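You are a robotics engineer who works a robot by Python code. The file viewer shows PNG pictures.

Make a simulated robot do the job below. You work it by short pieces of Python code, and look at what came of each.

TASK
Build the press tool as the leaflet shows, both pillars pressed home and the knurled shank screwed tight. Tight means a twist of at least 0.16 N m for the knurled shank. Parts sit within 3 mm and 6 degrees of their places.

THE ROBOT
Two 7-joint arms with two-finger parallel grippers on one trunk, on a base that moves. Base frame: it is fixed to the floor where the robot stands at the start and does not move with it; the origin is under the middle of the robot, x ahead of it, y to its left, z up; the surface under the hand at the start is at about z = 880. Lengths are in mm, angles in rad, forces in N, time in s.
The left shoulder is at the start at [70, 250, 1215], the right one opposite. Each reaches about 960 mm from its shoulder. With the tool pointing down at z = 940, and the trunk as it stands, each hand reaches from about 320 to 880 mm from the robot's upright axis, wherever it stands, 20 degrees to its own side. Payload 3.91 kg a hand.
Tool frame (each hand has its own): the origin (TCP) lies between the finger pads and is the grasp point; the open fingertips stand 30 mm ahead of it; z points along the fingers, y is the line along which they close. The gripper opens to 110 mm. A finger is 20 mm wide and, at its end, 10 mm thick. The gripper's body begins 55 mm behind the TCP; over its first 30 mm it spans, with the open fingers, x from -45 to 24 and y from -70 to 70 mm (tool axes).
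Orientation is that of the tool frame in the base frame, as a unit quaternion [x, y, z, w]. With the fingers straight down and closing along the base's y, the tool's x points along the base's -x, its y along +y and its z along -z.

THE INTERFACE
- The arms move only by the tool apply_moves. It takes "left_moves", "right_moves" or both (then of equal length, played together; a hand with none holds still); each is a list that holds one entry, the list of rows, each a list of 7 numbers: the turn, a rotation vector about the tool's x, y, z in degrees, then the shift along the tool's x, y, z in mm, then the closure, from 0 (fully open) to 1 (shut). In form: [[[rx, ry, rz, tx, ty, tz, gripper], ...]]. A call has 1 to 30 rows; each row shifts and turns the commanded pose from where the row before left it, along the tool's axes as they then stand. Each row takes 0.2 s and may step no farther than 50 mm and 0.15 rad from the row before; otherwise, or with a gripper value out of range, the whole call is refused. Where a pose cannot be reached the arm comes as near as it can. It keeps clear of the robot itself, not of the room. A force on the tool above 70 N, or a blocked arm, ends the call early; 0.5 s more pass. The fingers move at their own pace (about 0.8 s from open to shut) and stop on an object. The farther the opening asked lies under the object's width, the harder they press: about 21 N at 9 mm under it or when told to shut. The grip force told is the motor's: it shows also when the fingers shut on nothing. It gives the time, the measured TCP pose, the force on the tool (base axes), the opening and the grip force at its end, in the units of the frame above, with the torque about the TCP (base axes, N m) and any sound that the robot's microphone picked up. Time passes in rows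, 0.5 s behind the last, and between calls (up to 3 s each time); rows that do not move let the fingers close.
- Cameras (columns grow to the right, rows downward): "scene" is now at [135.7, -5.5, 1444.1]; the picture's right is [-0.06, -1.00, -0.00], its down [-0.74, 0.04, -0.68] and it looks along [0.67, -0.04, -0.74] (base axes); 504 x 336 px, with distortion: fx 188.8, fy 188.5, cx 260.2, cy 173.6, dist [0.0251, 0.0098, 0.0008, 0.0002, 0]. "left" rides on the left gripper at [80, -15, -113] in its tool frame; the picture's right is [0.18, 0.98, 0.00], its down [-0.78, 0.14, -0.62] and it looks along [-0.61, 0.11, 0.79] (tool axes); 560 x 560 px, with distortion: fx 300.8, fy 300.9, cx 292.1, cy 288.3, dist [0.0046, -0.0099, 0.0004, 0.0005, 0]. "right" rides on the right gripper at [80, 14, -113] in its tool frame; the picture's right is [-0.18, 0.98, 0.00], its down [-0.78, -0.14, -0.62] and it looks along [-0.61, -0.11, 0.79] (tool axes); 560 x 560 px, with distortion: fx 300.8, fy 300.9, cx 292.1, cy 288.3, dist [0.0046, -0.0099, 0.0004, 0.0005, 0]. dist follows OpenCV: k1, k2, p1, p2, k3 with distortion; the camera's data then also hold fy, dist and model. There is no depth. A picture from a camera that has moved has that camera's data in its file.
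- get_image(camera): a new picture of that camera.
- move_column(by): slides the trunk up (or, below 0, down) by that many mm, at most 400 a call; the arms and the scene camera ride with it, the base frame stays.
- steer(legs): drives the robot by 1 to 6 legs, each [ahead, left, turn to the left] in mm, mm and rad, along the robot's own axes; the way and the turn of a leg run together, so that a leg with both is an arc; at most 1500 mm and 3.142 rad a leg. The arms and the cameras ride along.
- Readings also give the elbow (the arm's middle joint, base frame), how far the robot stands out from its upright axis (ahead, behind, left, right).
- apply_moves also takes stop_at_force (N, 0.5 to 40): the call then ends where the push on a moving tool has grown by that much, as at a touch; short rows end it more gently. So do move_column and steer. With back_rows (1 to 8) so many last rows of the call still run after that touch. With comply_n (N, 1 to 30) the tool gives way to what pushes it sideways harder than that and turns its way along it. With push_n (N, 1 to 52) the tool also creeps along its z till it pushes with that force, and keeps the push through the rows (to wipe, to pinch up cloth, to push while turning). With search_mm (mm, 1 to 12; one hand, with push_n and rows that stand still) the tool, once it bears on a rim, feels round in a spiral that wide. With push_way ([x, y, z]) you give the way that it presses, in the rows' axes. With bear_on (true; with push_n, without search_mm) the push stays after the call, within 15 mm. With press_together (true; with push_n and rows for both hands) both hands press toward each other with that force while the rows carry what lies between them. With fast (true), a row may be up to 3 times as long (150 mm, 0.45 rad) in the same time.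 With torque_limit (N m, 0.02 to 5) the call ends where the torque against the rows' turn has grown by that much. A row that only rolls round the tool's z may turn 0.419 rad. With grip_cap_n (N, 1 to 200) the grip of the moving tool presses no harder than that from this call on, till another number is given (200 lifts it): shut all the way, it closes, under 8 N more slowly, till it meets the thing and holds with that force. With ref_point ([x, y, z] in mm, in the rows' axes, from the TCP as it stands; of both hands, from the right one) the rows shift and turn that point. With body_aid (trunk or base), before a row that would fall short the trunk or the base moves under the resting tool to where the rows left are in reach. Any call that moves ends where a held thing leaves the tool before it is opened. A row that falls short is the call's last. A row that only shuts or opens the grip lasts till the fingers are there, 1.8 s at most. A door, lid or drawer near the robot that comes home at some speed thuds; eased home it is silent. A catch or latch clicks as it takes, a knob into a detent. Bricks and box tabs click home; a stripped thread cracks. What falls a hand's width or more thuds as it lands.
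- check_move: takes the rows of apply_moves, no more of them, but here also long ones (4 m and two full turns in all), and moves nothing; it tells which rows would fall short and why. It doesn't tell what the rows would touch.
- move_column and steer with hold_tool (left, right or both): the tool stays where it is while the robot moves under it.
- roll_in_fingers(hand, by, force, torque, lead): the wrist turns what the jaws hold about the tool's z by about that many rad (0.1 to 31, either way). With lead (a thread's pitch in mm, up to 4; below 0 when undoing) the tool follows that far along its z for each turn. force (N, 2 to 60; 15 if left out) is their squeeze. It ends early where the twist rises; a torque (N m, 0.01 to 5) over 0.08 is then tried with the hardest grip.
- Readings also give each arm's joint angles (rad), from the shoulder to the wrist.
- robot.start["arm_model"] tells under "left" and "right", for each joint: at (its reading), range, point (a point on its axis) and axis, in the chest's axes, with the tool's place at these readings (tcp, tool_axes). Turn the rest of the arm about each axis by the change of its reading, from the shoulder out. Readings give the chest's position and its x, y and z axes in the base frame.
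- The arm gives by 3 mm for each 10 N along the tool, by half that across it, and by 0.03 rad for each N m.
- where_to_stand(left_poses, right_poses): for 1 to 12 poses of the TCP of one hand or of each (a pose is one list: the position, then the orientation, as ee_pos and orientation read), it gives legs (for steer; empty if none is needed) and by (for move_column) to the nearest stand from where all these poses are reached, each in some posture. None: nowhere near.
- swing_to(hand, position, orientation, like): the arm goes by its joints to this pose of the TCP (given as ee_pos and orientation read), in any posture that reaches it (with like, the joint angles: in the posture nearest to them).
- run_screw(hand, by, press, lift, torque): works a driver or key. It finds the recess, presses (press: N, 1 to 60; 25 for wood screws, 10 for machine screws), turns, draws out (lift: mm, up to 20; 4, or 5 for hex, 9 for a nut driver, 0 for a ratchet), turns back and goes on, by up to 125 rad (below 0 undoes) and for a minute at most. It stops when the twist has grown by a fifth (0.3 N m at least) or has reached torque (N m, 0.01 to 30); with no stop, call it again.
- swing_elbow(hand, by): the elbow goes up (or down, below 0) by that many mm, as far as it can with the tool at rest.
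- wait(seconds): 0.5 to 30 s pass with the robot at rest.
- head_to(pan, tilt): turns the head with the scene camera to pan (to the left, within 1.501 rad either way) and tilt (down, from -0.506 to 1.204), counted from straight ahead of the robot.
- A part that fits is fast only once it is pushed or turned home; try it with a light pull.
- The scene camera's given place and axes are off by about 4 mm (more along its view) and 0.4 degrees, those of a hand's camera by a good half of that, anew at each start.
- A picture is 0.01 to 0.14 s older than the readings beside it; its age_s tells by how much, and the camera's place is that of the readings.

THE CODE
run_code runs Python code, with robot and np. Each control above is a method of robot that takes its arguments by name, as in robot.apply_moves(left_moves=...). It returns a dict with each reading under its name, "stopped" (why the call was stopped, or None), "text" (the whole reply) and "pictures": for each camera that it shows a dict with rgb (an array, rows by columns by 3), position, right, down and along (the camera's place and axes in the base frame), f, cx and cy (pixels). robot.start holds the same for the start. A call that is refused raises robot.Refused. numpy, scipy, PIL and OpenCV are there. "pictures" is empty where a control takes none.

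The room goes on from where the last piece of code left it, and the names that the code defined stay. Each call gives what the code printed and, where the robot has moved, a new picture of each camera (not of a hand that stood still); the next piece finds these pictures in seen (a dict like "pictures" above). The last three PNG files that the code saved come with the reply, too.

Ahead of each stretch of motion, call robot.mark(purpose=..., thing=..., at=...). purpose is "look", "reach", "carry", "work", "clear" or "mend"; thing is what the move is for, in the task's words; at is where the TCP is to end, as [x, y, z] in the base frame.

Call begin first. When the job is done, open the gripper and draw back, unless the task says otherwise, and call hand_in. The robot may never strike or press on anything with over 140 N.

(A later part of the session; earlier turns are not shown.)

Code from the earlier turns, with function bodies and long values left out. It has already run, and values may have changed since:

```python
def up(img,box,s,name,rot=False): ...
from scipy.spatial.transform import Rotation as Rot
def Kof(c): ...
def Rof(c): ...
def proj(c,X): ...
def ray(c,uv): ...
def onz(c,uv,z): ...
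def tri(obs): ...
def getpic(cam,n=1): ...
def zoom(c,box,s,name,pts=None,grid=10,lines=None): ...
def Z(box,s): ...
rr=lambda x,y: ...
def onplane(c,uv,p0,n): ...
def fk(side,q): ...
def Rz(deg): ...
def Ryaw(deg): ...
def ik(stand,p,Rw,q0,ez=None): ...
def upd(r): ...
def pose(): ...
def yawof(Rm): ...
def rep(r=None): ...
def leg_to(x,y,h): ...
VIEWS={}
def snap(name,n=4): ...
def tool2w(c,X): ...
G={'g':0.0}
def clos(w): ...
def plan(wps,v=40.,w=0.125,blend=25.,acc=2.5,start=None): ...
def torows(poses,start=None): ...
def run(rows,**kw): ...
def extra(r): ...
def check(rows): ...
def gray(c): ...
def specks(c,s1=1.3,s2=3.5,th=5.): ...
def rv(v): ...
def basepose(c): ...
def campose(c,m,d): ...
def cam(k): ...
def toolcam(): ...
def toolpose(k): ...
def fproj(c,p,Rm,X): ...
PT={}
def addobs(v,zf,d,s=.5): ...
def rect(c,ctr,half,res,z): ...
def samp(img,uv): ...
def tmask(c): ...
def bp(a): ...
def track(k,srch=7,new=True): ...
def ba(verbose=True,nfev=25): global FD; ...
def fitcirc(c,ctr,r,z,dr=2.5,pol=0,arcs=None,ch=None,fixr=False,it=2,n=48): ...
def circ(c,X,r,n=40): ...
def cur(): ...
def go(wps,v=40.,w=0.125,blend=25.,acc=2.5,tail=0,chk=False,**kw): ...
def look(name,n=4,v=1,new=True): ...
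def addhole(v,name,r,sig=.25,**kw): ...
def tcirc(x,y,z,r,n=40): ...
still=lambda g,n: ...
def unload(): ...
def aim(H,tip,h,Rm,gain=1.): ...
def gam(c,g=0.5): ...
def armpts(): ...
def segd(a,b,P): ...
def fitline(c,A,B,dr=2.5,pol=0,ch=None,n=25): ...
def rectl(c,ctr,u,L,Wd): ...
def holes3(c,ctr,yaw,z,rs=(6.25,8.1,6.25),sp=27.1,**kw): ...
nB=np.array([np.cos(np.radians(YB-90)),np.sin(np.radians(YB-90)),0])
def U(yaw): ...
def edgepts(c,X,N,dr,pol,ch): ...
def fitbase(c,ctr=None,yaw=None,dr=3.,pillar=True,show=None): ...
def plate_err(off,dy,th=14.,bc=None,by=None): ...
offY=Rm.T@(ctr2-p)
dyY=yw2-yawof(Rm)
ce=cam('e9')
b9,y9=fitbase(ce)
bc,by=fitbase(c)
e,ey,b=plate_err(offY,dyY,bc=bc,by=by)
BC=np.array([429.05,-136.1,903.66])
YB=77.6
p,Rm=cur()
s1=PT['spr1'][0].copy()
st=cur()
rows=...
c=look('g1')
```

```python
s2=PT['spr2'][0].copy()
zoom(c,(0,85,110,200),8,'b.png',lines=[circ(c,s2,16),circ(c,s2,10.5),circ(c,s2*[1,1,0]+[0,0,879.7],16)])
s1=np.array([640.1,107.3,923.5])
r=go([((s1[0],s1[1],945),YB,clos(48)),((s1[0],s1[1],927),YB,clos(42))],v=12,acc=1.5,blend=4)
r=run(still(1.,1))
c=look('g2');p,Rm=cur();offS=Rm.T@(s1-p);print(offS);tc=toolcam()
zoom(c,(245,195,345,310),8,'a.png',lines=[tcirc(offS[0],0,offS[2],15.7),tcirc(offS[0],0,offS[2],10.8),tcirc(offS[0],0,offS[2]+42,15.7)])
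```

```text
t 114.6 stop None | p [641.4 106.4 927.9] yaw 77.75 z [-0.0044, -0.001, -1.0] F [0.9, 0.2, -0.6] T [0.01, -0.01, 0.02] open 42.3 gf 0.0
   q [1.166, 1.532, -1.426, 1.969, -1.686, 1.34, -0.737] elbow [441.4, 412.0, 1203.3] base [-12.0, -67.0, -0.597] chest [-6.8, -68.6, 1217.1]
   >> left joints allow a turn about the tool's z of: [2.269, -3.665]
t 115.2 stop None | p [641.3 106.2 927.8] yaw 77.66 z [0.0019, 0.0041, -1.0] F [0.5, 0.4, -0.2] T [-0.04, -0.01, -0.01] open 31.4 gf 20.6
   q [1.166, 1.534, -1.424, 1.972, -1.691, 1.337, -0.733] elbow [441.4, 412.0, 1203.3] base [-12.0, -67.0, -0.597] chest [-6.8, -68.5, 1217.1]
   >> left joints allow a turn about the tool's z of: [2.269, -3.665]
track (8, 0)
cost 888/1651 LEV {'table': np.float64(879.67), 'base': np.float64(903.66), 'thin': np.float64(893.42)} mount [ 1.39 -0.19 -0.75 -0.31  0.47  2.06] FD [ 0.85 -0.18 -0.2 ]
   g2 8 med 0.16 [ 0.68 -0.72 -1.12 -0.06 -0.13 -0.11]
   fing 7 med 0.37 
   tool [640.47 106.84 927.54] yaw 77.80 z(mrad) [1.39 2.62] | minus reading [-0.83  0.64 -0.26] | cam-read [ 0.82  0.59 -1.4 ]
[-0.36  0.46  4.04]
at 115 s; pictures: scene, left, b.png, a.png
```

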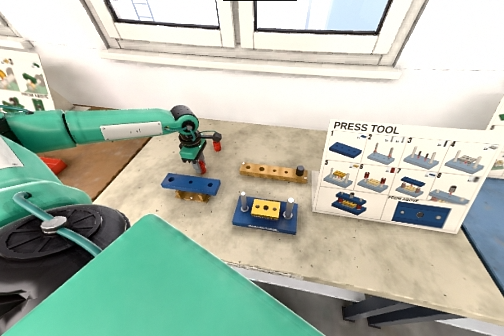

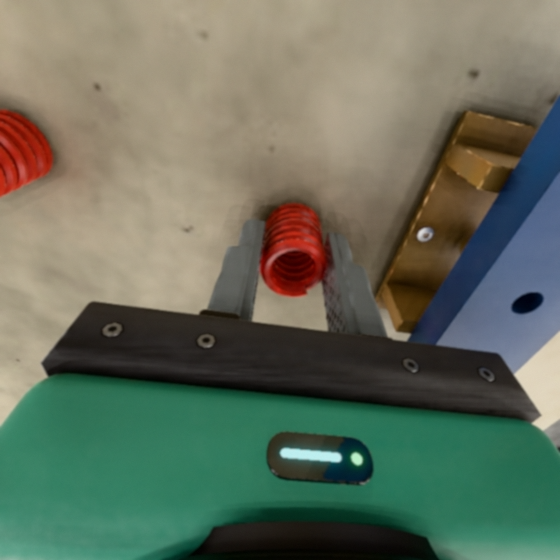

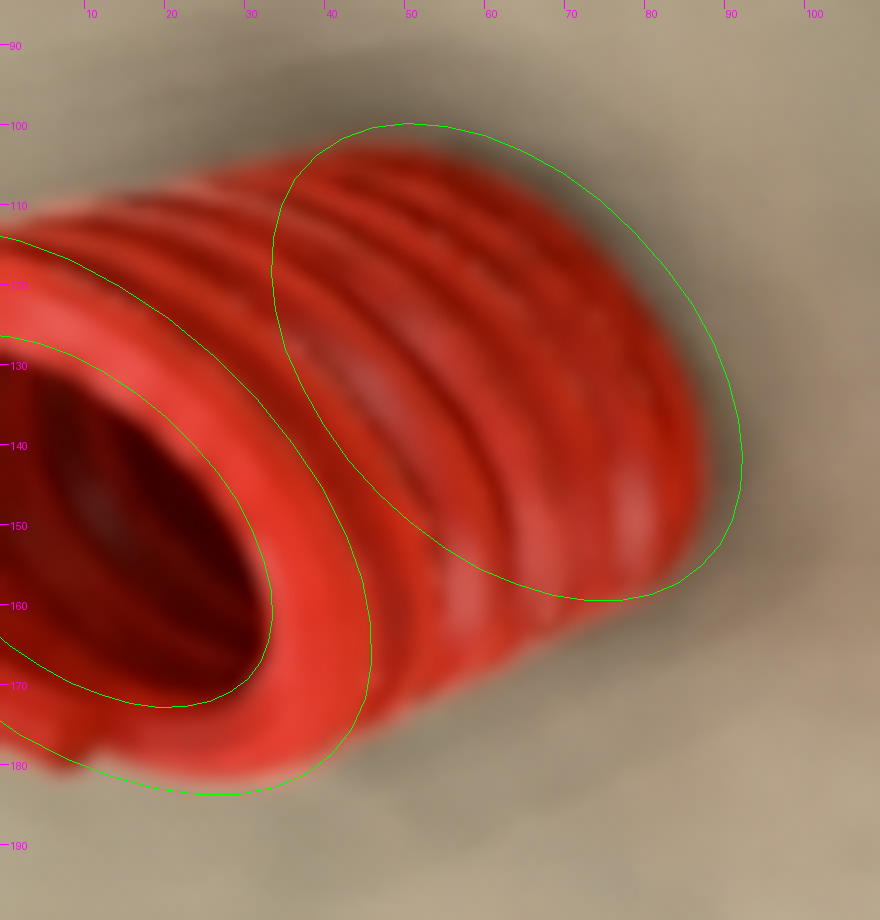

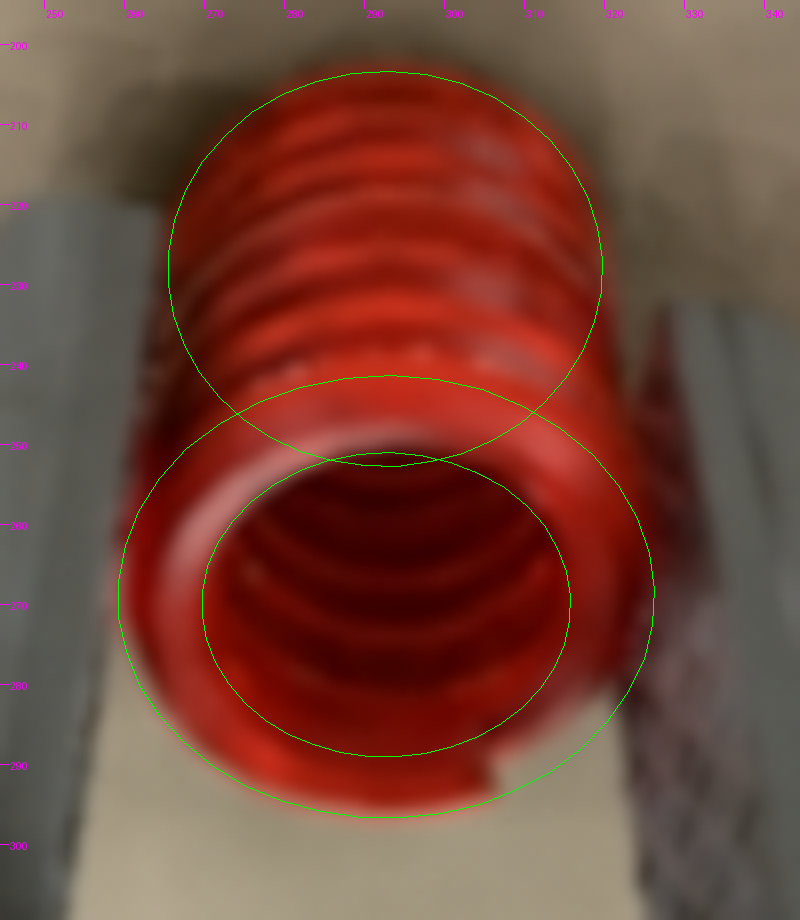

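```python
p,Rm=cur();botS=np.array([0.,0,47.9]);PA=BC+70*U(YB);PB=BC-70*U(YB)
robot.mark(purpose='carry',thing='first spring',at=[float(PA[0]),float(PA[1]),957])
r=go([((p[0],p[1],1005),Rm,1.),((PA[0]+40,PA[1]+35,1060),YB,1.),((PA[0],PA[1],1058),YB,1.),((PA[0],PA[1],1046),YB,1.)],v=32,blend=10,tail=1,chk=True)
c=look('g3');p,Rm=cur();bc,by=fitbase(c);print('need',bc+70*U(by)-(p+Rm@botS),p+Rm@botS)
```

```text
t 118.4 stop None | p [ 447.1  -65.7 1046. ] yaw 77.34 z [0.0037, -0.0047, -1.0] F [0.1, 0.9, -1.3] T [0.0, 0.02, -0.03] open 31.4 gf 21.1
   q [1.475, 1.154, -1.377, 2.447, -1.518, 1.663, 0.099] elbow [535.0, 293.7, 1200.8] base [-12.0, -67.0, -0.597] chest [-6.3, -69.8, 1213.2]
   >> left joints allow a turn about the tool's z of: [2.967, -2.793]
track (20, 1)
cost 924/1699 LEV {'table': np.float64(879.62), 'base': np.float64(903.6), 'thin': np.float64(893.36)} mount [ 1.14 -0.19 -0.74 -0.31  0.51  2.12] FD [ 0.84 -0.19 -0.2 ]
   g3 20 med 0.21 [ 0.28 -0.53 -0.21 -0.68 -0.3   0.93]
   fing 7 med 0.38 
   tool [ 445.14  -65.6  1047.13] yaw 77.38 z(mrad) [ 1.56 -5.31] | minus reading [-1.96  0.1   1.13] | cam-read [ 0.67  0.92 -0.7 ]
  base [ 429.27 -136.23  903.6 ] yaw 77.59 grow -0.16 n [35 31 17  0] res 0.12
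need [ -0.9   -2.01 -95.63] [445.21 -65.86 999.24]
at 118 s; pictures: scene, left
```

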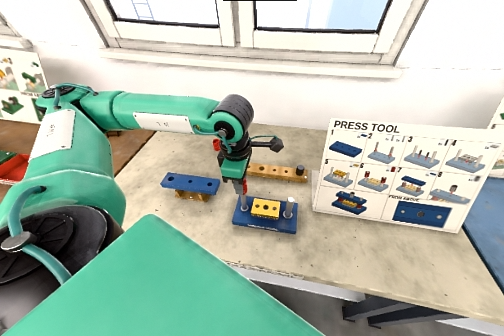

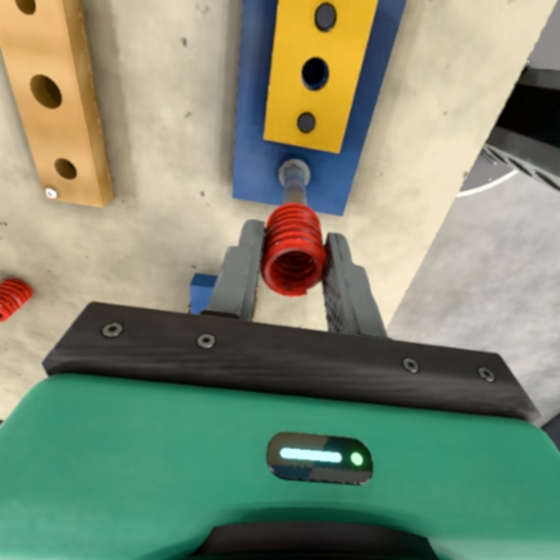

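```python
t=bc+70*U(by)
r=go([((t[0],t[1],1040),YB,1.),((t[0],t[1],952),YB,1.)],v=5,acc=1,blend=1,stop_at_force=5)
c=look('g4',new=False);p,Rm=cur();bc,by=fitbase(c);print('need',bc+70*U(by)-(p+Rm@botS),p+Rm@botS)
```

```text
t 123.1 stop stopped in row 21 (left hand): the force on the tool changed by as much as was asked; the commanded pose now lies on the row's line, as far along as the tool got | p [444.8 -69.1 956. ] yaw 77.91 z [0.0006, 0.0056, -1.0] F [0.4, 0.2, 0.2] T [-0.02, -0.04, 0.02] open 31.4 gf 21.2
   q [1.283, 1.134, -1.491, 2.423, -1.791, 1.546, 0.105] elbow [538.5, 290.9, 1160.8] base [-12.0, -67.0, -0.597] chest [-6.6, -70.1, 1213.2]
   >> left joints allow a turn about the tool's z of: [3.142, -2.967]
   >> stopped in row 21 (left hand): the force on the tool changed by as much as was asked; the commanded pose now lies on the row's line, as far along as the tool got
track (14, 0)
cost 937/1733 LEV {'table': np.float64(879.62), 'base': np.float64(903.6), 'thin': np.float64(893.36)} mount [ 1.23 -0.21 -0.74 -0.31  0.49  2.12] FD [ 0.83 -0.19 -0.2 ]
   g4 14 med 0.18 [-0.9  -0.65 -0.21  0.05  0.32 -0.14]
   fing 7 med 0.38 
   tool [443.75 -68.93 956.37] yaw 77.88 z(mrad) [0.76 5.44] | minus reading [-1.05  0.17  0.37] | cam-read [ 1.58  2.16 -2.03]
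  base [ 429.14 -136.07  903.6 ] yaw 77.62 grow -0.18 n [31 29  2  0] res 0.04
need [ 0.36  0.98 -4.87] [443.78 -68.67 908.47]
at 123 s; pictures: scene, left
```

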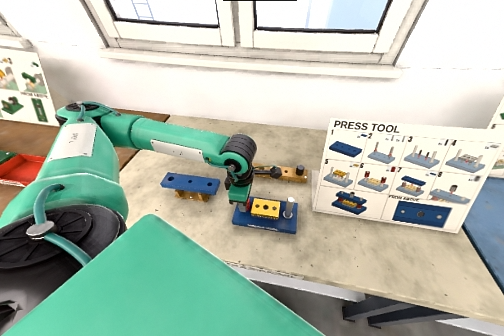

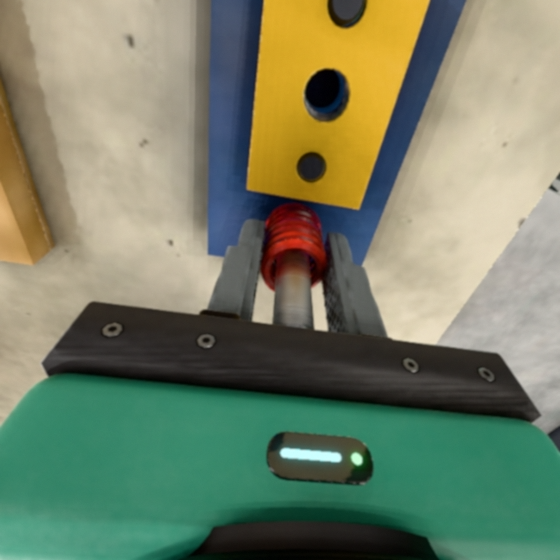

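```python
p,Rm=cur();s2=np.array([772.8,56.5,923.5])
robot.mark(purpose='clear',thing='first spring',at=[float(p[0]),float(p[1]),1040])
G['g']=clos(50);st=cur()
rows=torows(plan([((p[0],p[1],1046),YB,clos(50)),((s2[0]-40,s2[1]-15,1010),YB,clos(54)),((s2[0],s2[1],980),YB,clos(54)),((s2[0],s2[1],963),YB,clos(54))],v=38,blend=16,start=st),start=st)
check(rows)
r=run(still(clos(50),1))
robot.mark(purpose='reach',thing='second spring',at=[float(s2[0]),float(s2[1]),927])
r=run(rows+still(clos(54),1))
c=look('h1')
X,r_,e=fitcirc(c,s2,15.7,922,pol=-1,ch=(1,-1,0),arcs=[(-20,175)],fixr=True,dr=4);print(X,e)
Xb,r_,e=fitcirc(c,s2,15.7,882,pol=-1,ch=(1,-1,0),arcs=[(180,335)],fixr=True,dr=4);print(Xb,e)
c1=cam('g1');print(fitcirc(c1,s1,15.7,922,pol=-1,ch=(1,-1,0),arcs=[(-20,175)],fixr=True,dr=4),fitcirc(c1,s1,15.7,882,pol=-1,ch=(1,-1,0),arcs=[(180,335)],fixr=True,dr=4))
zoom(c,(240,160,350,290),8,'a.png',lines=[circ(c,X,15.7),circ(c,Xb,15.7)])
```

```text
15 rows: every row is in reach
t 123.7 stop None | p [444.2 -69.4 956.9] yaw 77.91 z [0.0006, 0.0056, -1.0] F [-0.2, -0.5, -0.7] T [0.03, -0.01, 0.02] open 50.3 gf 0.1
   q [1.283, 1.131, -1.491, 2.423, -1.789, 1.548, 0.105] elbow [539.7, 288.3, 1166.2] base [-12.0, -67.0, -0.597] chest [-6.6, -70.1, 1213.2]
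   >> left joints allow a turn about the tool's z of: [3.142, -2.967]
t 126.9 stop None | p [775.2  56.7 961.6] yaw 77.25 z [-0.0078, -0.0062, -0.9999] F [0.2, -0.2, -0.2] T [-0.01, -0.03, -0.03] open 53.1 gf 0.1
   q [1.375, 1.248, -1.456, 1.508, -1.62, 1.494, -0.935] elbow [515.5, 325.8, 1184.9] base [-12.0, -67.0, -0.597] chest [-6.8, -69.7, 1210.1]
   >> left joints allow a turn about the tool's z of: [1.92, -3.84]
track (12, 2)
cost 961/1763 LEV {'table': np.float64(879.51), 'base': np.float64(903.52), 'thin': np.float64(893.25)} mount [ 1.08 -0.58 -0.8  -0.4   0.51  2.2 ] FD [ 0.81 -0.19 -0.21]
   h1 12 med 0.20 [-0.58 -0.5   0.5   0.63 -0.14  1.54]
   fing 7 med 0.37 
   tool [775.63  57.3  963.42] yaw 77.26 z(mrad) [-8.35 -5.66] | minus reading [0.43 0.6  1.82] | cam-read [ 1.2   0.92 -0.13]
[773.22  55.9  922.  ] 0.1878572574964359
[772.98  57.04 882.  ] 0.11550044079773691
(array([640.25, 107.58, 922.  ]), 15.7, np.float64(0.11641334888209176)) (array([640.16, 106.66, 882.  ]), 15.7, np.float64(0.18268533637260553))
at 127 s; pictures: scene, left, a.png
```

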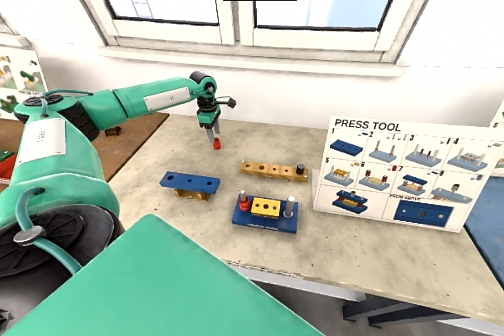

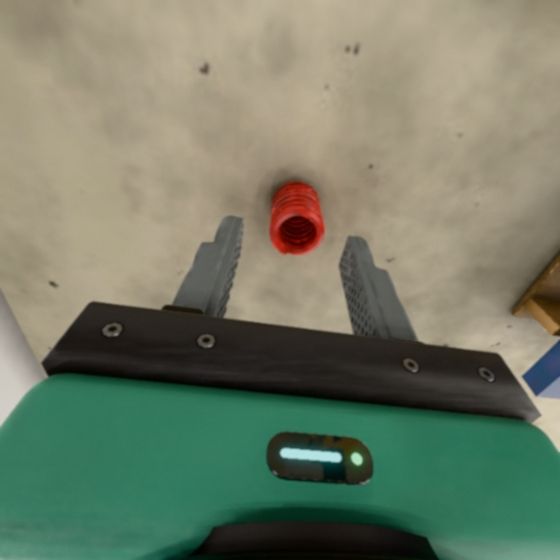

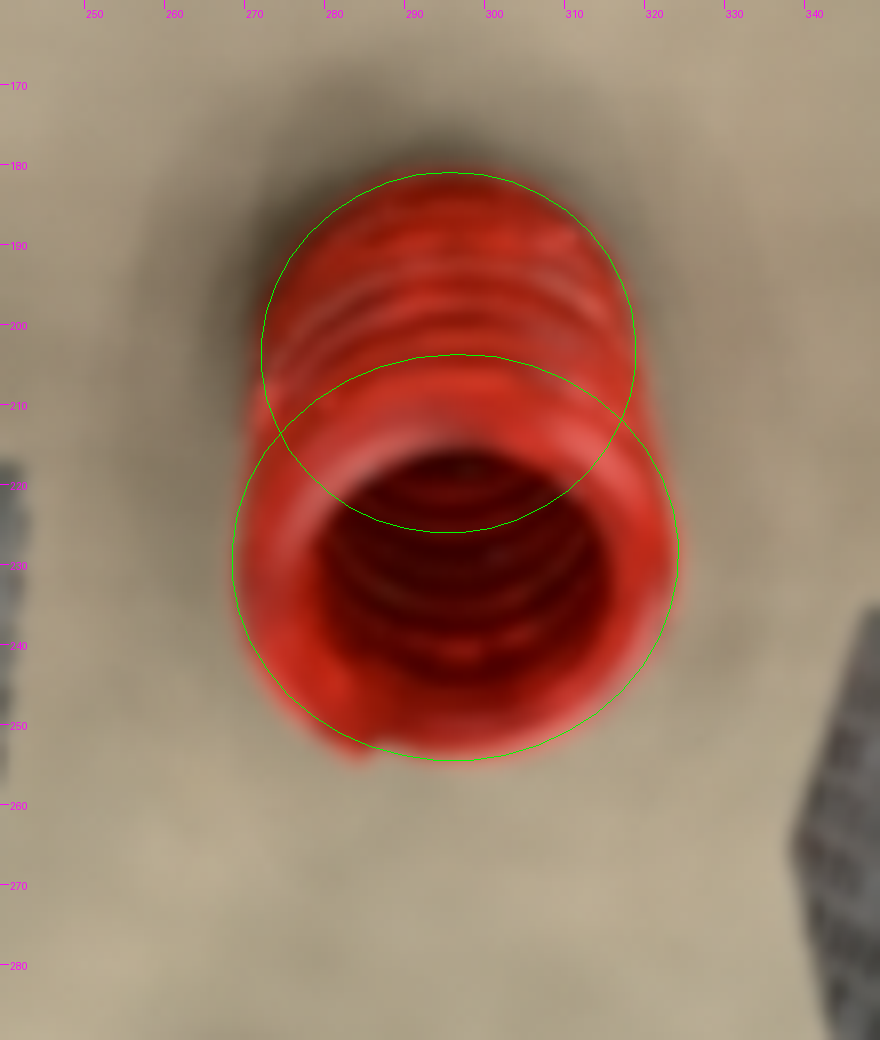

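```python
s2=np.array([773.1,56.5,923.3]);p,Rm=cur()
def part(Rm,Rt,k): return Rm@Rot.from_rotvec(k*Rot.from_matrix(Rm.T@Rt).as_rotvec()).as_matrix()
Rh=part(Rm,Ryaw(YB),.7)
r=go([((s2[0]+.3,s2[1],945),Rh,clos(48)),((s2[0]+.3,s2[1],927),Rh,clos(42))],v=12,acc=1.5,blend=4)
r=run(still(1.,1))
c=look('h2');p,Rm=cur();offS=Rm.T@(s2*[1,1,0]+[0,0,879.6]-p);print(offS);tc=toolcam()
zoom(c,(245,195,345,310),8,'a.png',lines=[tcirc(offS[0],0,offS[2]-43,15.7),tcirc(offS[0],0,offS[2]-2,15.7)])
```

```text
t 128.6 stop None | p [773.5  52.7 925.8] yaw 77.50 z [0.0, 0.0, -1.0] F [0.1, 0.6, 0.5] T [0.0, 0.05, -0.03] open 42.2 gf 0.1
   q [1.318, 1.236, -1.473, 1.504, -1.648, 1.421, -0.916] elbow [517.3, 322.6, 1174.8] base [-12.0, -67.0, -0.597] chest [-6.7, -69.9, 1210.1]
   >> left joints allow a turn about the tool's z of: [2.094, -3.84]
t 129.6 stop None | p [773.1  52.5 925.9] yaw 77.50 z [0.0013, -0.0016, -1.0] F [-0.6, 0.5, 0.3] T [-0.02, 0.01, -0.02] open 31.5 gf 20.7
   q [1.316, 1.236, -1.473, 1.508, -1.649, 1.419, -0.915] elbow [517.3, 322.6, 1174.8] base [-12.0, -67.0, -0.597] chest [-6.7, -69.9, 1210.1]
   >> left joints allow a turn about the tool's z of: [2.094, -3.84]
track (9, 0)
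cost 965/1787 LEV {'table': np.float64(879.51), 'base': np.float64(903.52), 'thin': np.float64(893.24)} mount [ 1.07 -0.5  -0.83 -0.38  0.51  2.23] FD [ 0.81 -0.2  -0.21]
   h2 9 med 0.09 [-0.02  0.22 -0.5  -0.06  0.26 -0.42]
   fing 7 med 0.38 
   tool [772.64  54.08 924.68] yaw 77.60 z(mrad) [ 1.98 -1.43] | minus reading [-0.46  1.58 -1.22] | cam-read [ 0.72  0.72 -1.05]
[-2.51  0.18 45.08]
at 130 s; pictures: scene, left, a.png
```

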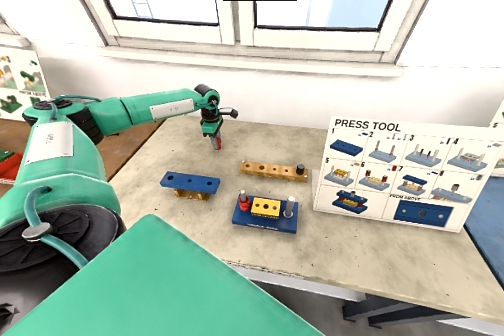

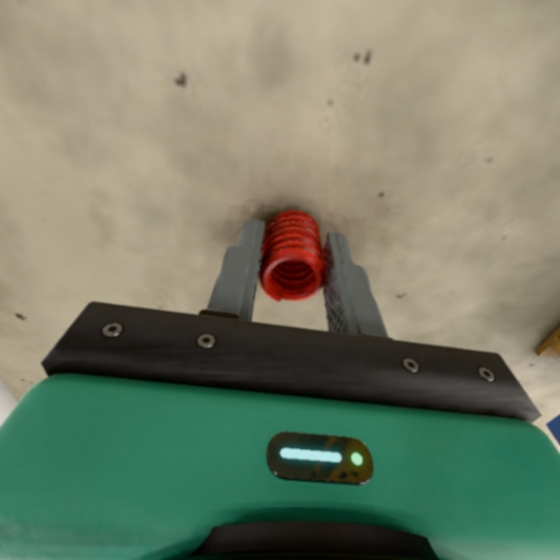

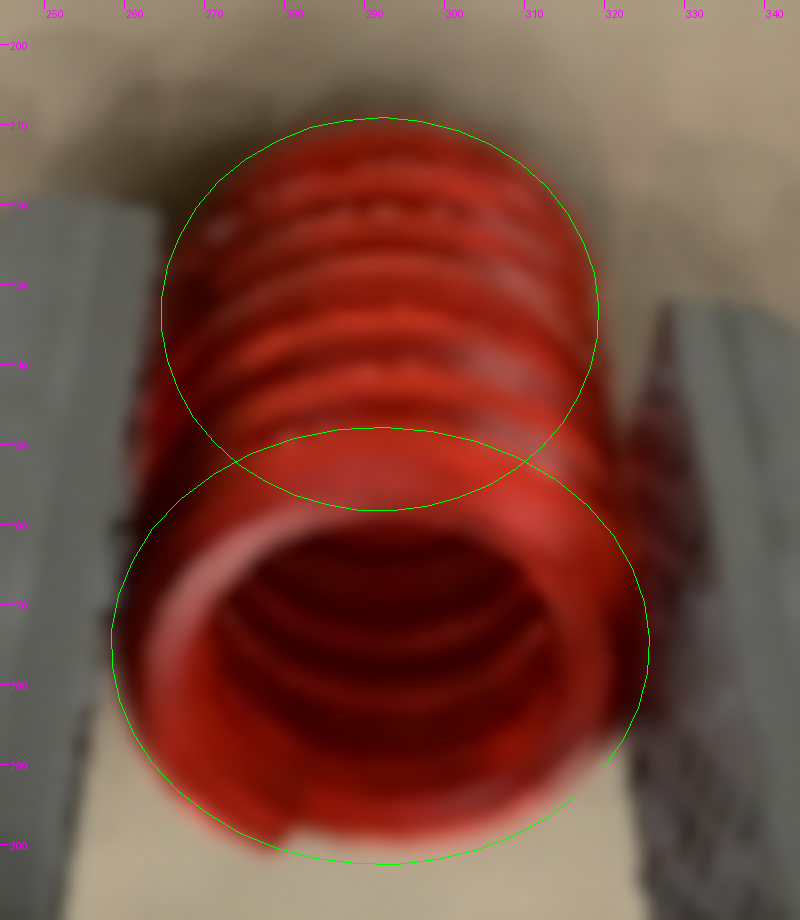

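```python
p,Rm=cur();botS=np.array([-2.5,0.1,45.1]);q=PB-Ryaw(YB)@botS*[1,1,0]
robot.mark(purpose='carry',thing='second spring',at=[float(q[0]),float(q[1]),954])
r=go([((p[0],p[1],985),Rm,1.),((q[0]+70,q[1]+20,1056),YB,1.),((q[0],q[1],1055),YB,1.),((q[0],q[1],1042),YB,1.)],v=36,blend=10,tail=1,chk=True)
c=look('h3');p,Rm=cur();bc,by=fitbase(c);print('need',bc-70*U(by)-(p+Rm@botS),p+Rm@botS)
print(fitcirc(c,bc-70*U(by),15,908.6,pol=-1,arcs=[(180,340)],dr=1.5,fixr=True),bc-70*U(by))
```

```text
t 134.2 stop None | p [ 416.2 -206.2 1041.3] yaw 77.66 z [0.0044, 0.001, -1.0] F [-1.1, 0.0, -0.9] T [0.01, 0.01, 0.03] open 31.5 gf 20.7
   q [1.487, 0.698, -1.422, 2.231, -1.569, 1.688, 0.339] elbow [590.7, 116.9, 1190.4] base [-12.0, -67.0, -0.597] chest [-7.1, -71.3, 1215.2]
   >> left joints allow a turn about the tool's z of: [3.316, -2.618]
track (26, 2)
cost 1027/1849 LEV {'table': np.float64(879.52), 'base': np.float64(903.51), 'thin': np.float64(893.26)} mount [ 1.12 -0.4  -0.79 -0.37  0.51  2.23] FD [ 0.8  -0.2  -0.21]
   h3 27 med 0.19 [-0.31  0.23  0.68 -0.71 -0.23  0.5 ]
   fing 7 med 0.38 
   tool [ 414.31 -206.81 1042.18] yaw 77.59 z(mrad) [3.42 0.83] | minus reading [-1.89 -0.61  0.88] | cam-read [ 0.9   1.88 -1.34]
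  base [ 429.22 -136.14  903.51] yaw 77.65 grow -0.19 n [29 24  0  0] res 0.12
need [ -0.65  -0.21 -93.57] [ 414.91 -204.31  997.08]
(array([ 414.32, -204.02,  908.6 ]), 15, np.float64(0.17970867035937843)) [ 414.25 -204.52  903.51]
at 134 s; pictures: scene, left
```

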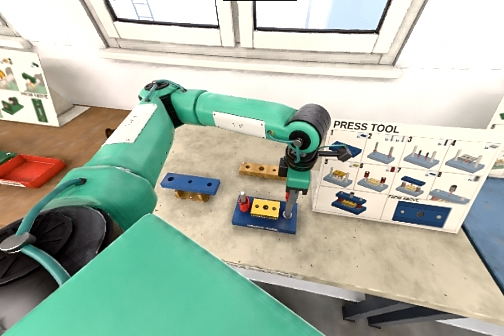

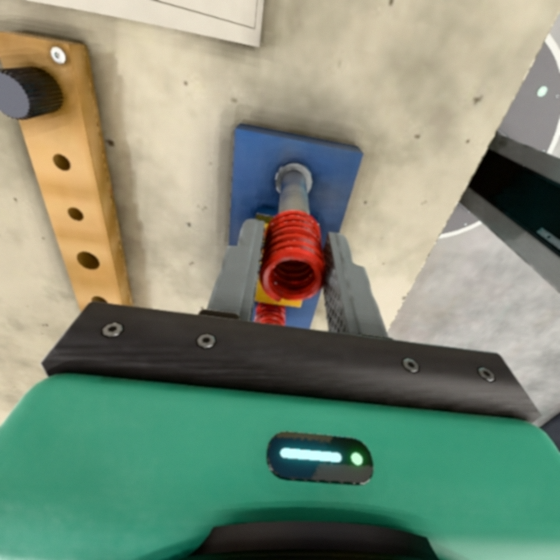

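```python
p,Rm=cur()
r=go([(p+[-.6,0,-4],Rm,1.),((p[0]-.6,p[1],949),Rm,1.)],v=5,acc=1,blend=1,stop_at_force=6)
c=look('h4',new=False);p,Rm=cur();bc,by=fitbase(c);print('need',bc-70*U(by)-(p+Rm@botS),p+Rm@botS)
```

```text
t 138.8 stop stopped in row 20 (left hand): the force on the tool changed by as much as was asked; the commanded pose now lies on the row's line, as far along as the tool got | p [ 414.1 -206.6  954.4] yaw 77.66 z [0.0044, 0.001, -1.0] F [-1.8, 0.0, 0.2] T [-0.01, 0.05, 0.01] open 31.5 gf 20.4
   q [1.339, 0.703, -1.527, 2.211, -1.782, 1.59, 0.314] elbow [581.0, 126.4, 1141.8] base [-12.0, -67.0, -0.597] chest [-7.4, -71.3, 1215.1]
   >> left joints allow a turn about the tool's z of: [3.316, -2.793]
   >> stopped in row 20 (left hand): the force on the tool changed by as much as was asked; the commanded pose now lies on the row's line, as far along as the tool got
track (17, 0)
cost 1083/1897 LEV {'table': np.float64(879.51), 'base': np.float64(903.5), 'thin': np.float64(893.26)} mount [ 1.11 -0.37 -0.79 -0.36  0.5   2.24] FD [ 0.8  -0.2  -0.21]
   h4 19 med 0.24 [-0.43  0.31  1.26  0.02  0.21 -0.12]
   fing 7 med 0.38 
   tool [ 413.69 -206.33  953.81] yaw 77.56 z(mrad) [3.03 0.19] | minus reading [-0.41  0.27 -0.59] | cam-read [ 0.87  1.83 -1.16]
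  base [ 428.91 -136.07  903.5 ] yaw 77.74 grow -0.19 n [11 19  0  0] res 0.03
need [-0.22 -0.61 -5.22] [ 414.27 -203.86  908.72]
at 139 s; pictures: scene, left
```

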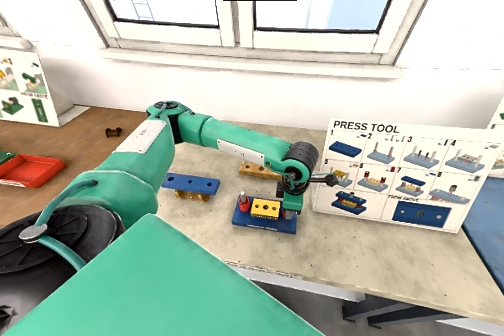

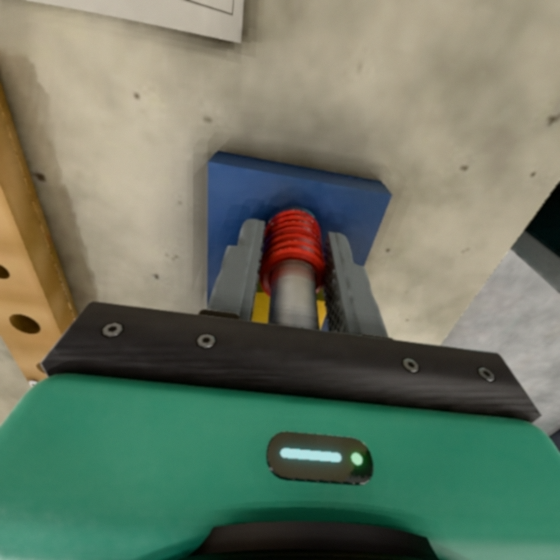

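```python
p,Rm=cur();tpc=PT['tpC'][0].copy();d=PT['tpB'][0]-tpc;ty=np.degrees(np.arctan2(d[1],d[0]));print(tpc,ty)
robot.mark(purpose='clear',thing='second spring',at=[float(p[0]),float(p[1]),1040])
G['g']=clos(50);st=cur()
rows=torows(plan([((p[0],p[1],1046),YB+12,clos(50)),((480,-35,1050),172,clos(64)),((tpc[0],tpc[1]-6,1012),ty+172,clos(76)),((tpc[0],tpc[1],983),ty+180,clos(76))],v=40,w=.142,blend=16,acc=2,start=st),start=st)
check(rows)
```

```text
[538.04 116.29 938.81] 77.01992420034271
25 rows: every row is in reach
at 139 s; pictures: scene
```

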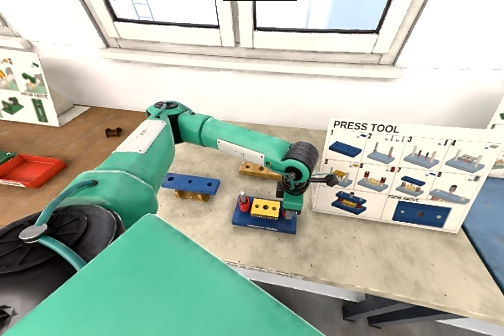

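```python
r=run(still(clos(50),1))
robot.mark(purpose='reach',thing='top plate',at=[float(tpc[0]),float(tpc[1]),946])
r=run(rows+still(clos(76),1))
c=look('i1');u=U(ty)
zoom(c,(170,0,450,335),3.5,'a.png',lines=[rectl(c,tpc,u,190,54),circ(c,tpc,6),circ(c,tpc+70*u,10.7),circ(c,tpc-70*u,8.7)])
```

```text
t 139.3 stop None | p [ 414.4 -206.3  954.6] yaw 77.66 z [0.0016, 0.0013, -1.0] F [0.1, 1.0, -0.9] T [-0.05, -0.01, -0.03] open 49.8 gf 0.1
   q [1.339, 0.703, -1.527, 2.21, -1.78, 1.592, 0.314] elbow [581.0, 126.4, 1141.8] base [-12.0, -67.0, -0.597] chest [-7.2, -71.2, 1215.2]
   >> left joints allow a turn about the tool's z of: [3.316, -2.793]
t 145.5 stop None | p [539.  115.3 983.8] yaw -103.16 z [-0.0047, -0.0037, -1.0] F [-0.4, 0.1, -0.9] T [0.05, -0.01, -0.03] open 75.6 gf 0.0
   q [1.3, 1.721, -1.452, 2.306, -1.637, 1.433, 2.532] elbow [383.0, 448.8, 1226.1] base [-12.0, -67.0, -0.597] chest [-7.0, -69.0, 1213.6]
   >> left joints allow a turn about the tool's z of: [5.411, -0.349]
track (14, 3)
cost 1089/1937 LEV {'table': np.float64(879.4), 'base': np.float64(903.4), 'thin': np.float64(893.15)} mount [ 0.98 -0.27 -0.84 -0.37  0.51  2.38] FD [ 0.76 -0.21 -0.22]
   i1 14 med 0.12 [-0.24 -0.84  0.8  -0.31 -0.2   0.03]
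   fing 7 med 0.39 
   tool [538.   115.   983.93] yaw -103.18 z(mrad) [-5.84 -1.73] | minus reading [-1.   -0.3   0.13] | cam-read [-0.25 -1.73 -1.79]
at 145 s; pictures: scene, left, a.png
```

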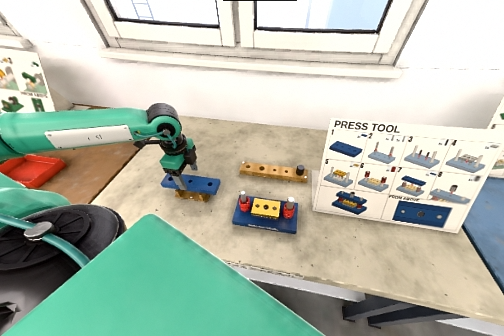

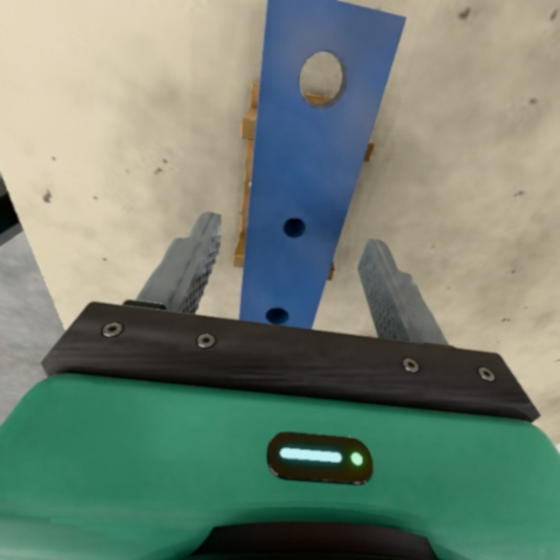

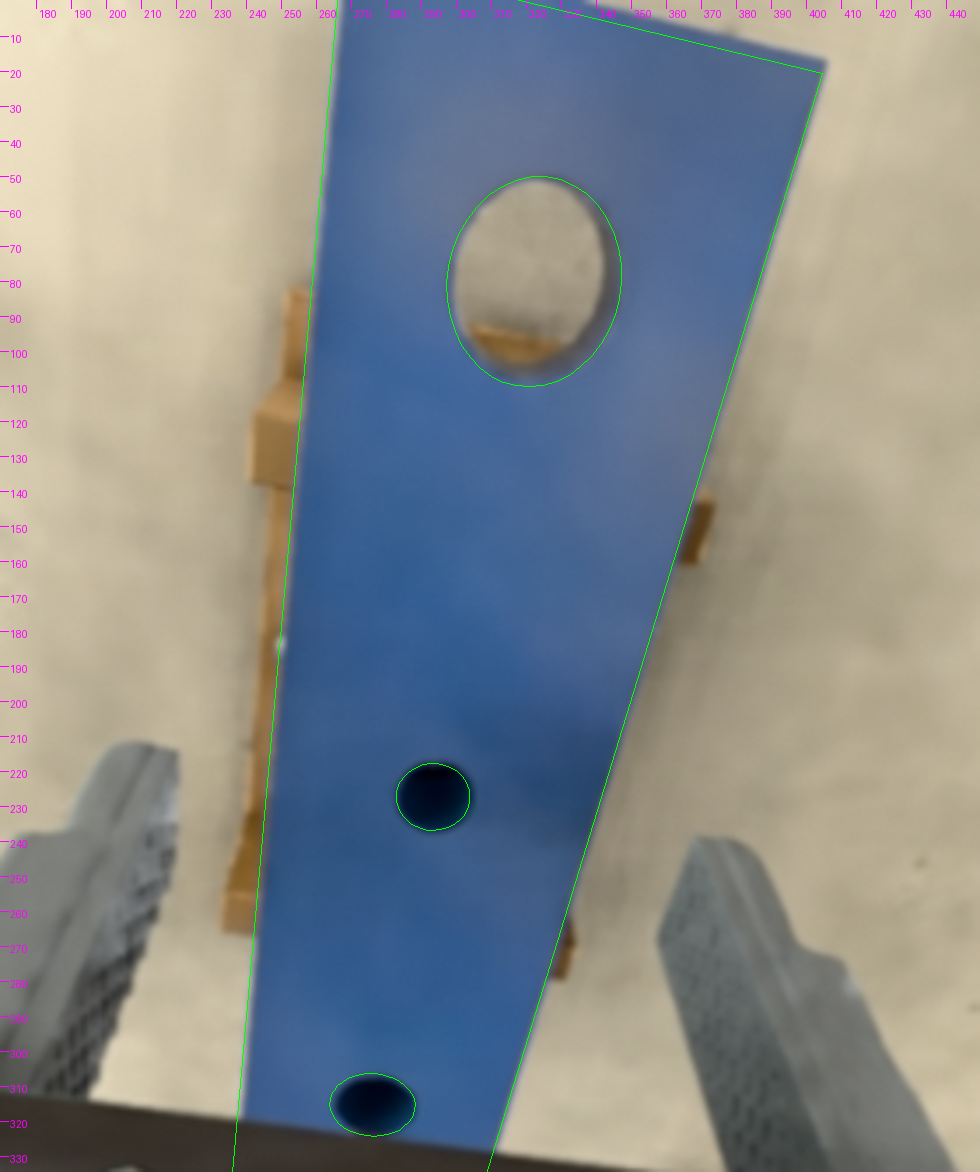

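```python
for z in(938,939,940):
    A_=fitcirc(c,tpc-70*u,8.7,z,pol=1);C_=fitcirc(c,tpc,6,z,pol=1);B_=fitcirc(c,tpc+70*u,10.7,z,pol=1,ch=(-1,0,1),dr=1.2)
    print(z,A_[0],A_[1]*2,C_[0],C_[1]*2,B_[0],B_[1]*2,np.linalg.norm(A_[0]-C_[0]),np.linalg.norm(B_[0]-C_[0]))
n_=U(ty+90)
for s in(1,-1):
    a,b,ang,e=fitline(c,tpc+s*27*n_-70*u,tpc+s*27*n_+90*u,ch=(1,0,-1),pol=s);print((a-tpc)@n_,(b-tpc)@n_,ang,e)
for k,box in(('g2',(370,80,560,380)),('f0',(200,215,310,330))):
    cc=cam(k);zoom(cc,box,4 if k=='g2' else 8,k+'.png',lines=[rectl(cc,tpc-[0,0,dz],u,192,54) for dz in(0,20)])
```

```text
938 [522.87  46.98 938.  ] 15.996216941004773 [538.46 115.7  938.  ] 12.368854100942224 [554.13 184.6  938.  ] 20.536115361570324 70.47128295637957 70.65920529864368
939 [522.97  47.93 939.  ] 15.915063657644447 [538.5 116.2 939. ] 12.322155415868155 [554.09 184.67 939.  ] 20.397269931568033 70.00765302379462 70.22918983733702
940 [523.11  48.9  940.  ] 15.805204868170762 [538.5  116.69 940.  ] 12.215360687532208 [554.   184.74 940.  ] 20.274142064448462 69.51483166271657 69.79372996754418
26.2206041827679 26.6877975698177 77.18722503295581 0.08473190596131841
-27.255598452815217 -27.35366128983928 76.98480803793619 0.08311227404471794
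at 145 s; pictures: g2.png, f0.png
```

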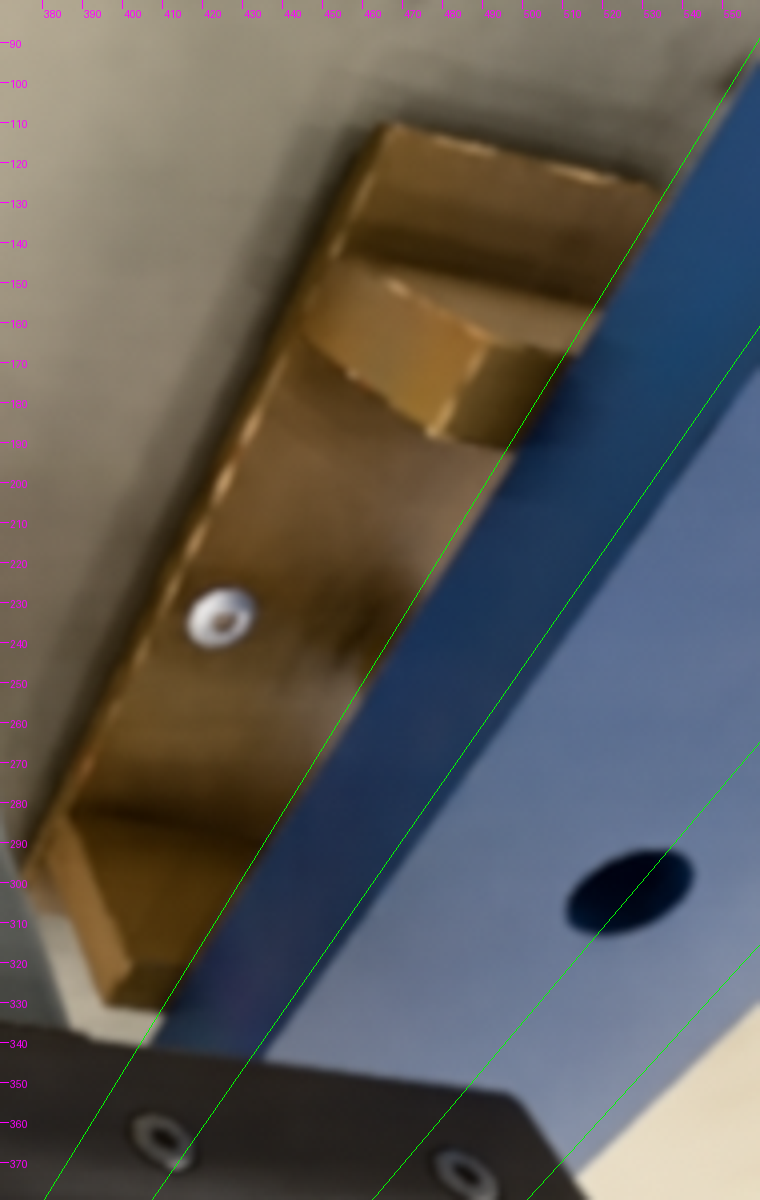

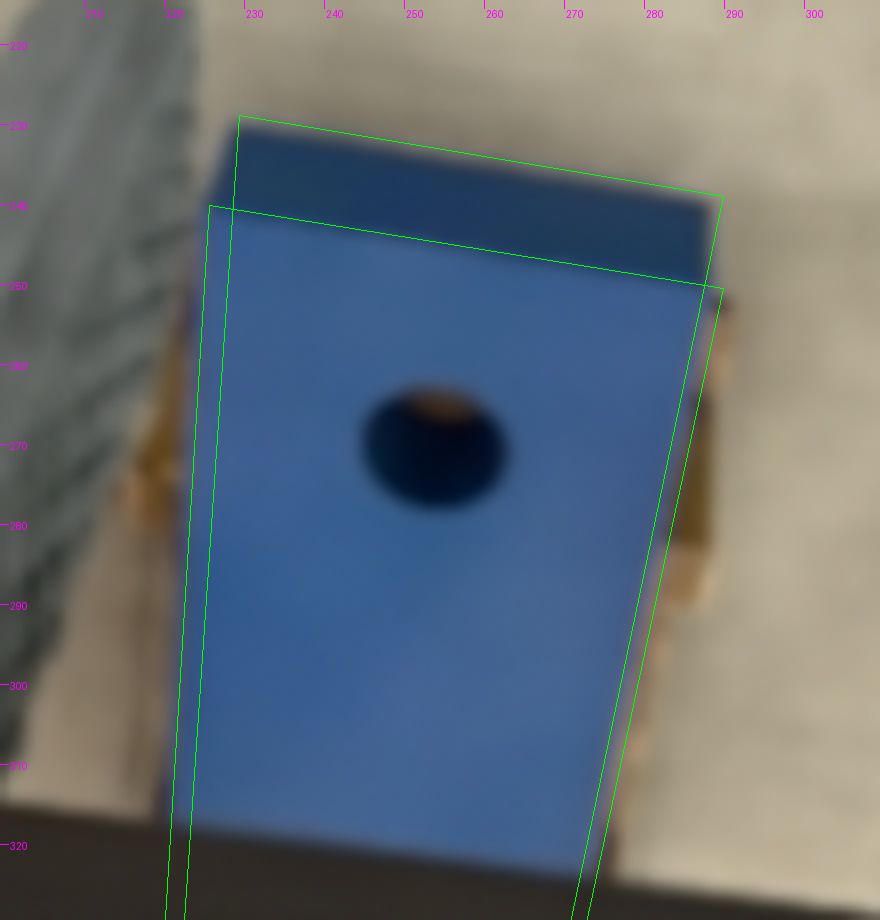

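```python
tpc=np.array([538.5,116.3,939.3]);ty=77.1;p,Rm=cur();Rh=part(Rm,Ryaw(ty+180),.8);q=tpc-0.5*U(ty)
r=go([((q[0],q[1],962),Rh,clos(70)),((q[0],q[1],944),Rh,clos(64))],v=5,acc=1,blend=2,stop_at_force=6)
if not r['stopped']: r=run(still(1.,1))
c=look('i2');p,Rm=cur()
def topfit(c,ctr,Rm_,ax):
    """ctr: top-face centre, ax: unit vector to the large hole (world)"""
    C_=fitcirc(c,ctr,6.15,ctr[2],pol=1);b0=ctr+70*ax;B_=fitcirc(c,b0,10.3,b0[2],pol=1,ch=(-1,0,1),dr=1.5)
    n_=np.cross([0,0,1.],ax);n_/=np.linalg.norm(n_);L=[]
    for s in(1,-1):
        a,b,ang,e=fitline(c,ctr+s*27*n_+14*ax,ctr+s*27*n_+88*ax,ch=(1,0,-1),pol=s);L.append((round((a-ctr)@n_,2),round((b-ctr)@n_,2),round(ang,2),round(e,2)))
    print('  C',C_[0],'d %.2f'%(2*C_[1]),'B',B_[0],'d %.2f e %.2f'%(2*B_[1],B_[2]),'dist %.2f'%np.linalg.norm((B_[0]-C_[0])[:2]),'yaw %.2f'%np.degrees(np.arctan2(*(B_[0]-C_[0])[1::-1])),L)
    return C_[0],B_[0]
C_,B_=topfit(c,tpc,Rm,U(ty));print(Rm.T@(C_-p),Rm.T@(B_-p))
```

```text
t 147.7 stop None | p [538.5 117.8 942.4] yaw -102.75 z [-0.0009, 0.0044, -1.0] F [-0.4, -0.1, -0.1] T [0.04, -0.02, 0.01] open 64.3 gf 0.0
   q [1.229, 1.703, -1.513, 2.288, -1.728, 1.333, 2.552] elbow [389.6, 444.8, 1228.0] base [-12.0, -67.0, -0.597] chest [-6.8, -69.0, 1213.6]
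   >> left joints allow a turn about the tool's z of: [5.411, -0.349]
t 148.7 stop None | p [538.1 117.6 942.5] yaw -102.82 z [0.0063, 0.005, -1.0] F [0.2, 0.3, -0.1] T [-0.01, -0.08, 0.08] open 53.9 gf 21.4
   q [1.227, 1.703, -1.513, 2.292, -1.735, 1.33, 2.557] elbow [389.6, 444.8, 1228.0] base [-12.0, -67.0, -0.597] chest [-6.9, -68.9, 1213.6]
   >> left joints allow a turn about the tool's z of: [5.411, -0.349]
track (8, 0)
cost 1092/1963 LEV {'table': np.float64(879.35), 'base': np.float64(903.34), 'thin': np.float64(893.11)} mount [ 0.94 -0.22 -0.88 -0.37  0.52  2.43] FD [ 0.75 -0.21 -0.23]
   i2 8 med 0.11 [ 0.43  0.    0.96 -0.26 -0.02  0.4 ]
   fing 7 med 0.39 
   tool [537.66 117.46 943.28] yaw -102.84 z(mrad) [6.01 5.59] | minus reading [-0.44 -0.14  0.78] | cam-read [-0.59 -1.7  -1.65]
  C [537.37 116.61 939.3 ] d 12.37 B [552.92 184.8  939.3 ] d 20.41 e 0.05 dist 69.94 yaw 77.16 [(np.float64(27.95), np.float64(28.03), np.float64(77.16), np.float64(0.03)), (np.float64(-25.78), np.float64(-25.59), np.float64(77.25), np.float64(0.05))]
[-0.92 -0.12  3.98] [69.02 -0.12  4.45]
at 149 s; pictures: scene, left
```

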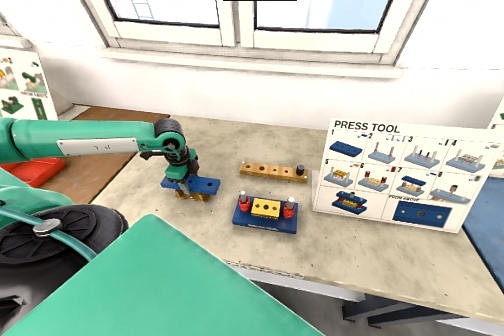

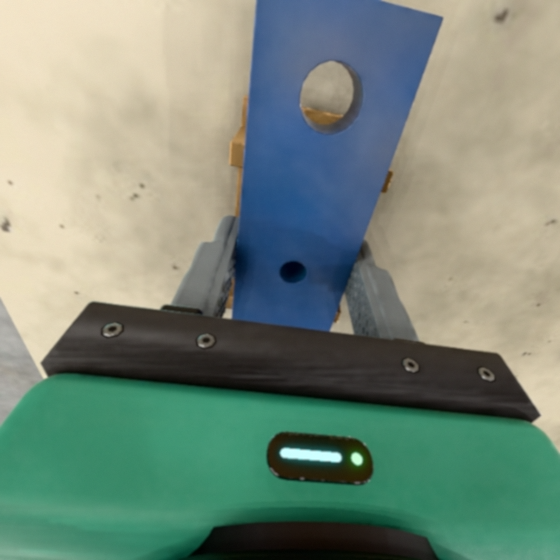

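```python
p,Rm=cur();offT=Rm.T@(C_-p);offTB=Rm.T@(B_-p)
robot.mark(purpose='carry',thing='top plate',at=[float(BC[0]),float(BC[1]),976.5])
r=go([((p[0],p[1],1005),Rm,1.)],v=20,acc=2.5,tail=2)
c=look('i3');p,Rm=cur()
def heldfit():
    tc=toolcam();cc=dict(tc);cc['rgb']=VIEWS[list(VIEWS)[-1]]['rgb']
    C=fitcirc(cc,offT,6.15,offT[2],pol=1);B=fitcirc(cc,offTB,10.25,offTB[2],pol=1,ch=(-1,0,1),dr=1.5)
    print('  held: C',C[0],'d %.2f'%(2*C[1]),'B',B[0],'d %.2f e %.2f'%(2*B[1],B[2]))
    for s in(1,-1):
        a,b,ang,e=fitline(cc,offT+[14,s*27,0.1],offT+[88,s*27,.6],ch=(1,0,-1),pol=s);print('    edge',a,b,round(ang,2),round(e,2))
    return C[0],B[0]
heldfit()
S6=getpic('scene',6);zoom(S6,(140,120,240,215),10,'a.png')
```

```text
t 150.4 stop None | p [ 537.5  118.4 1005. ] yaw -102.82 z [0.0063, 0.005, -1.0] F [1.5, -0.1, -6.3] T [-0.04, 0.03, -0.01] open 53.9 gf 21.1
   q [1.295, 1.738, -1.381, 2.32, -1.602, 1.48, 2.534] elbow [377.3, 451.2, 1233.0] base [-12.0, -67.0, -0.597] chest [-6.2, -70.2, 1213.1]
   >> left joints allow a turn about the tool's z of: [5.411, -0.349]
track (21, 0)
cost 1098/2017 LEV {'table': np.float64(879.41), 'base': np.float64(903.39), 'thin': np.float64(893.18)} mount [ 0.94 -0.16 -0.82 -0.37  0.52  2.38] FD [ 0.76 -0.21 -0.22]
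   i3 22 med 0.06 [-0.35 -0.29  0.06 -0.07  0.26 -0.36]
   fing 7 med 0.38 
   tool [ 537.5   118.13 1004.69] yaw -102.86 z(mrad) [4.94 5.51] | minus reading [ 0.   -0.27 -0.31] | cam-read [-0.79 -0.99 -2.01]
  held: C [-0.94 -0.07  3.98] d 12.33 B [69.03 -0.09  4.45] d 20.45 e 0.01
    edge [13.08 26.73  4.08] [87.08 26.69  4.58] -0.03 0.03
    edge [ 13.08 -26.74   4.08] [ 87.08 -26.78   4.58] -0.04 0.04
at 150 s; pictures: scene, left, a.png
```

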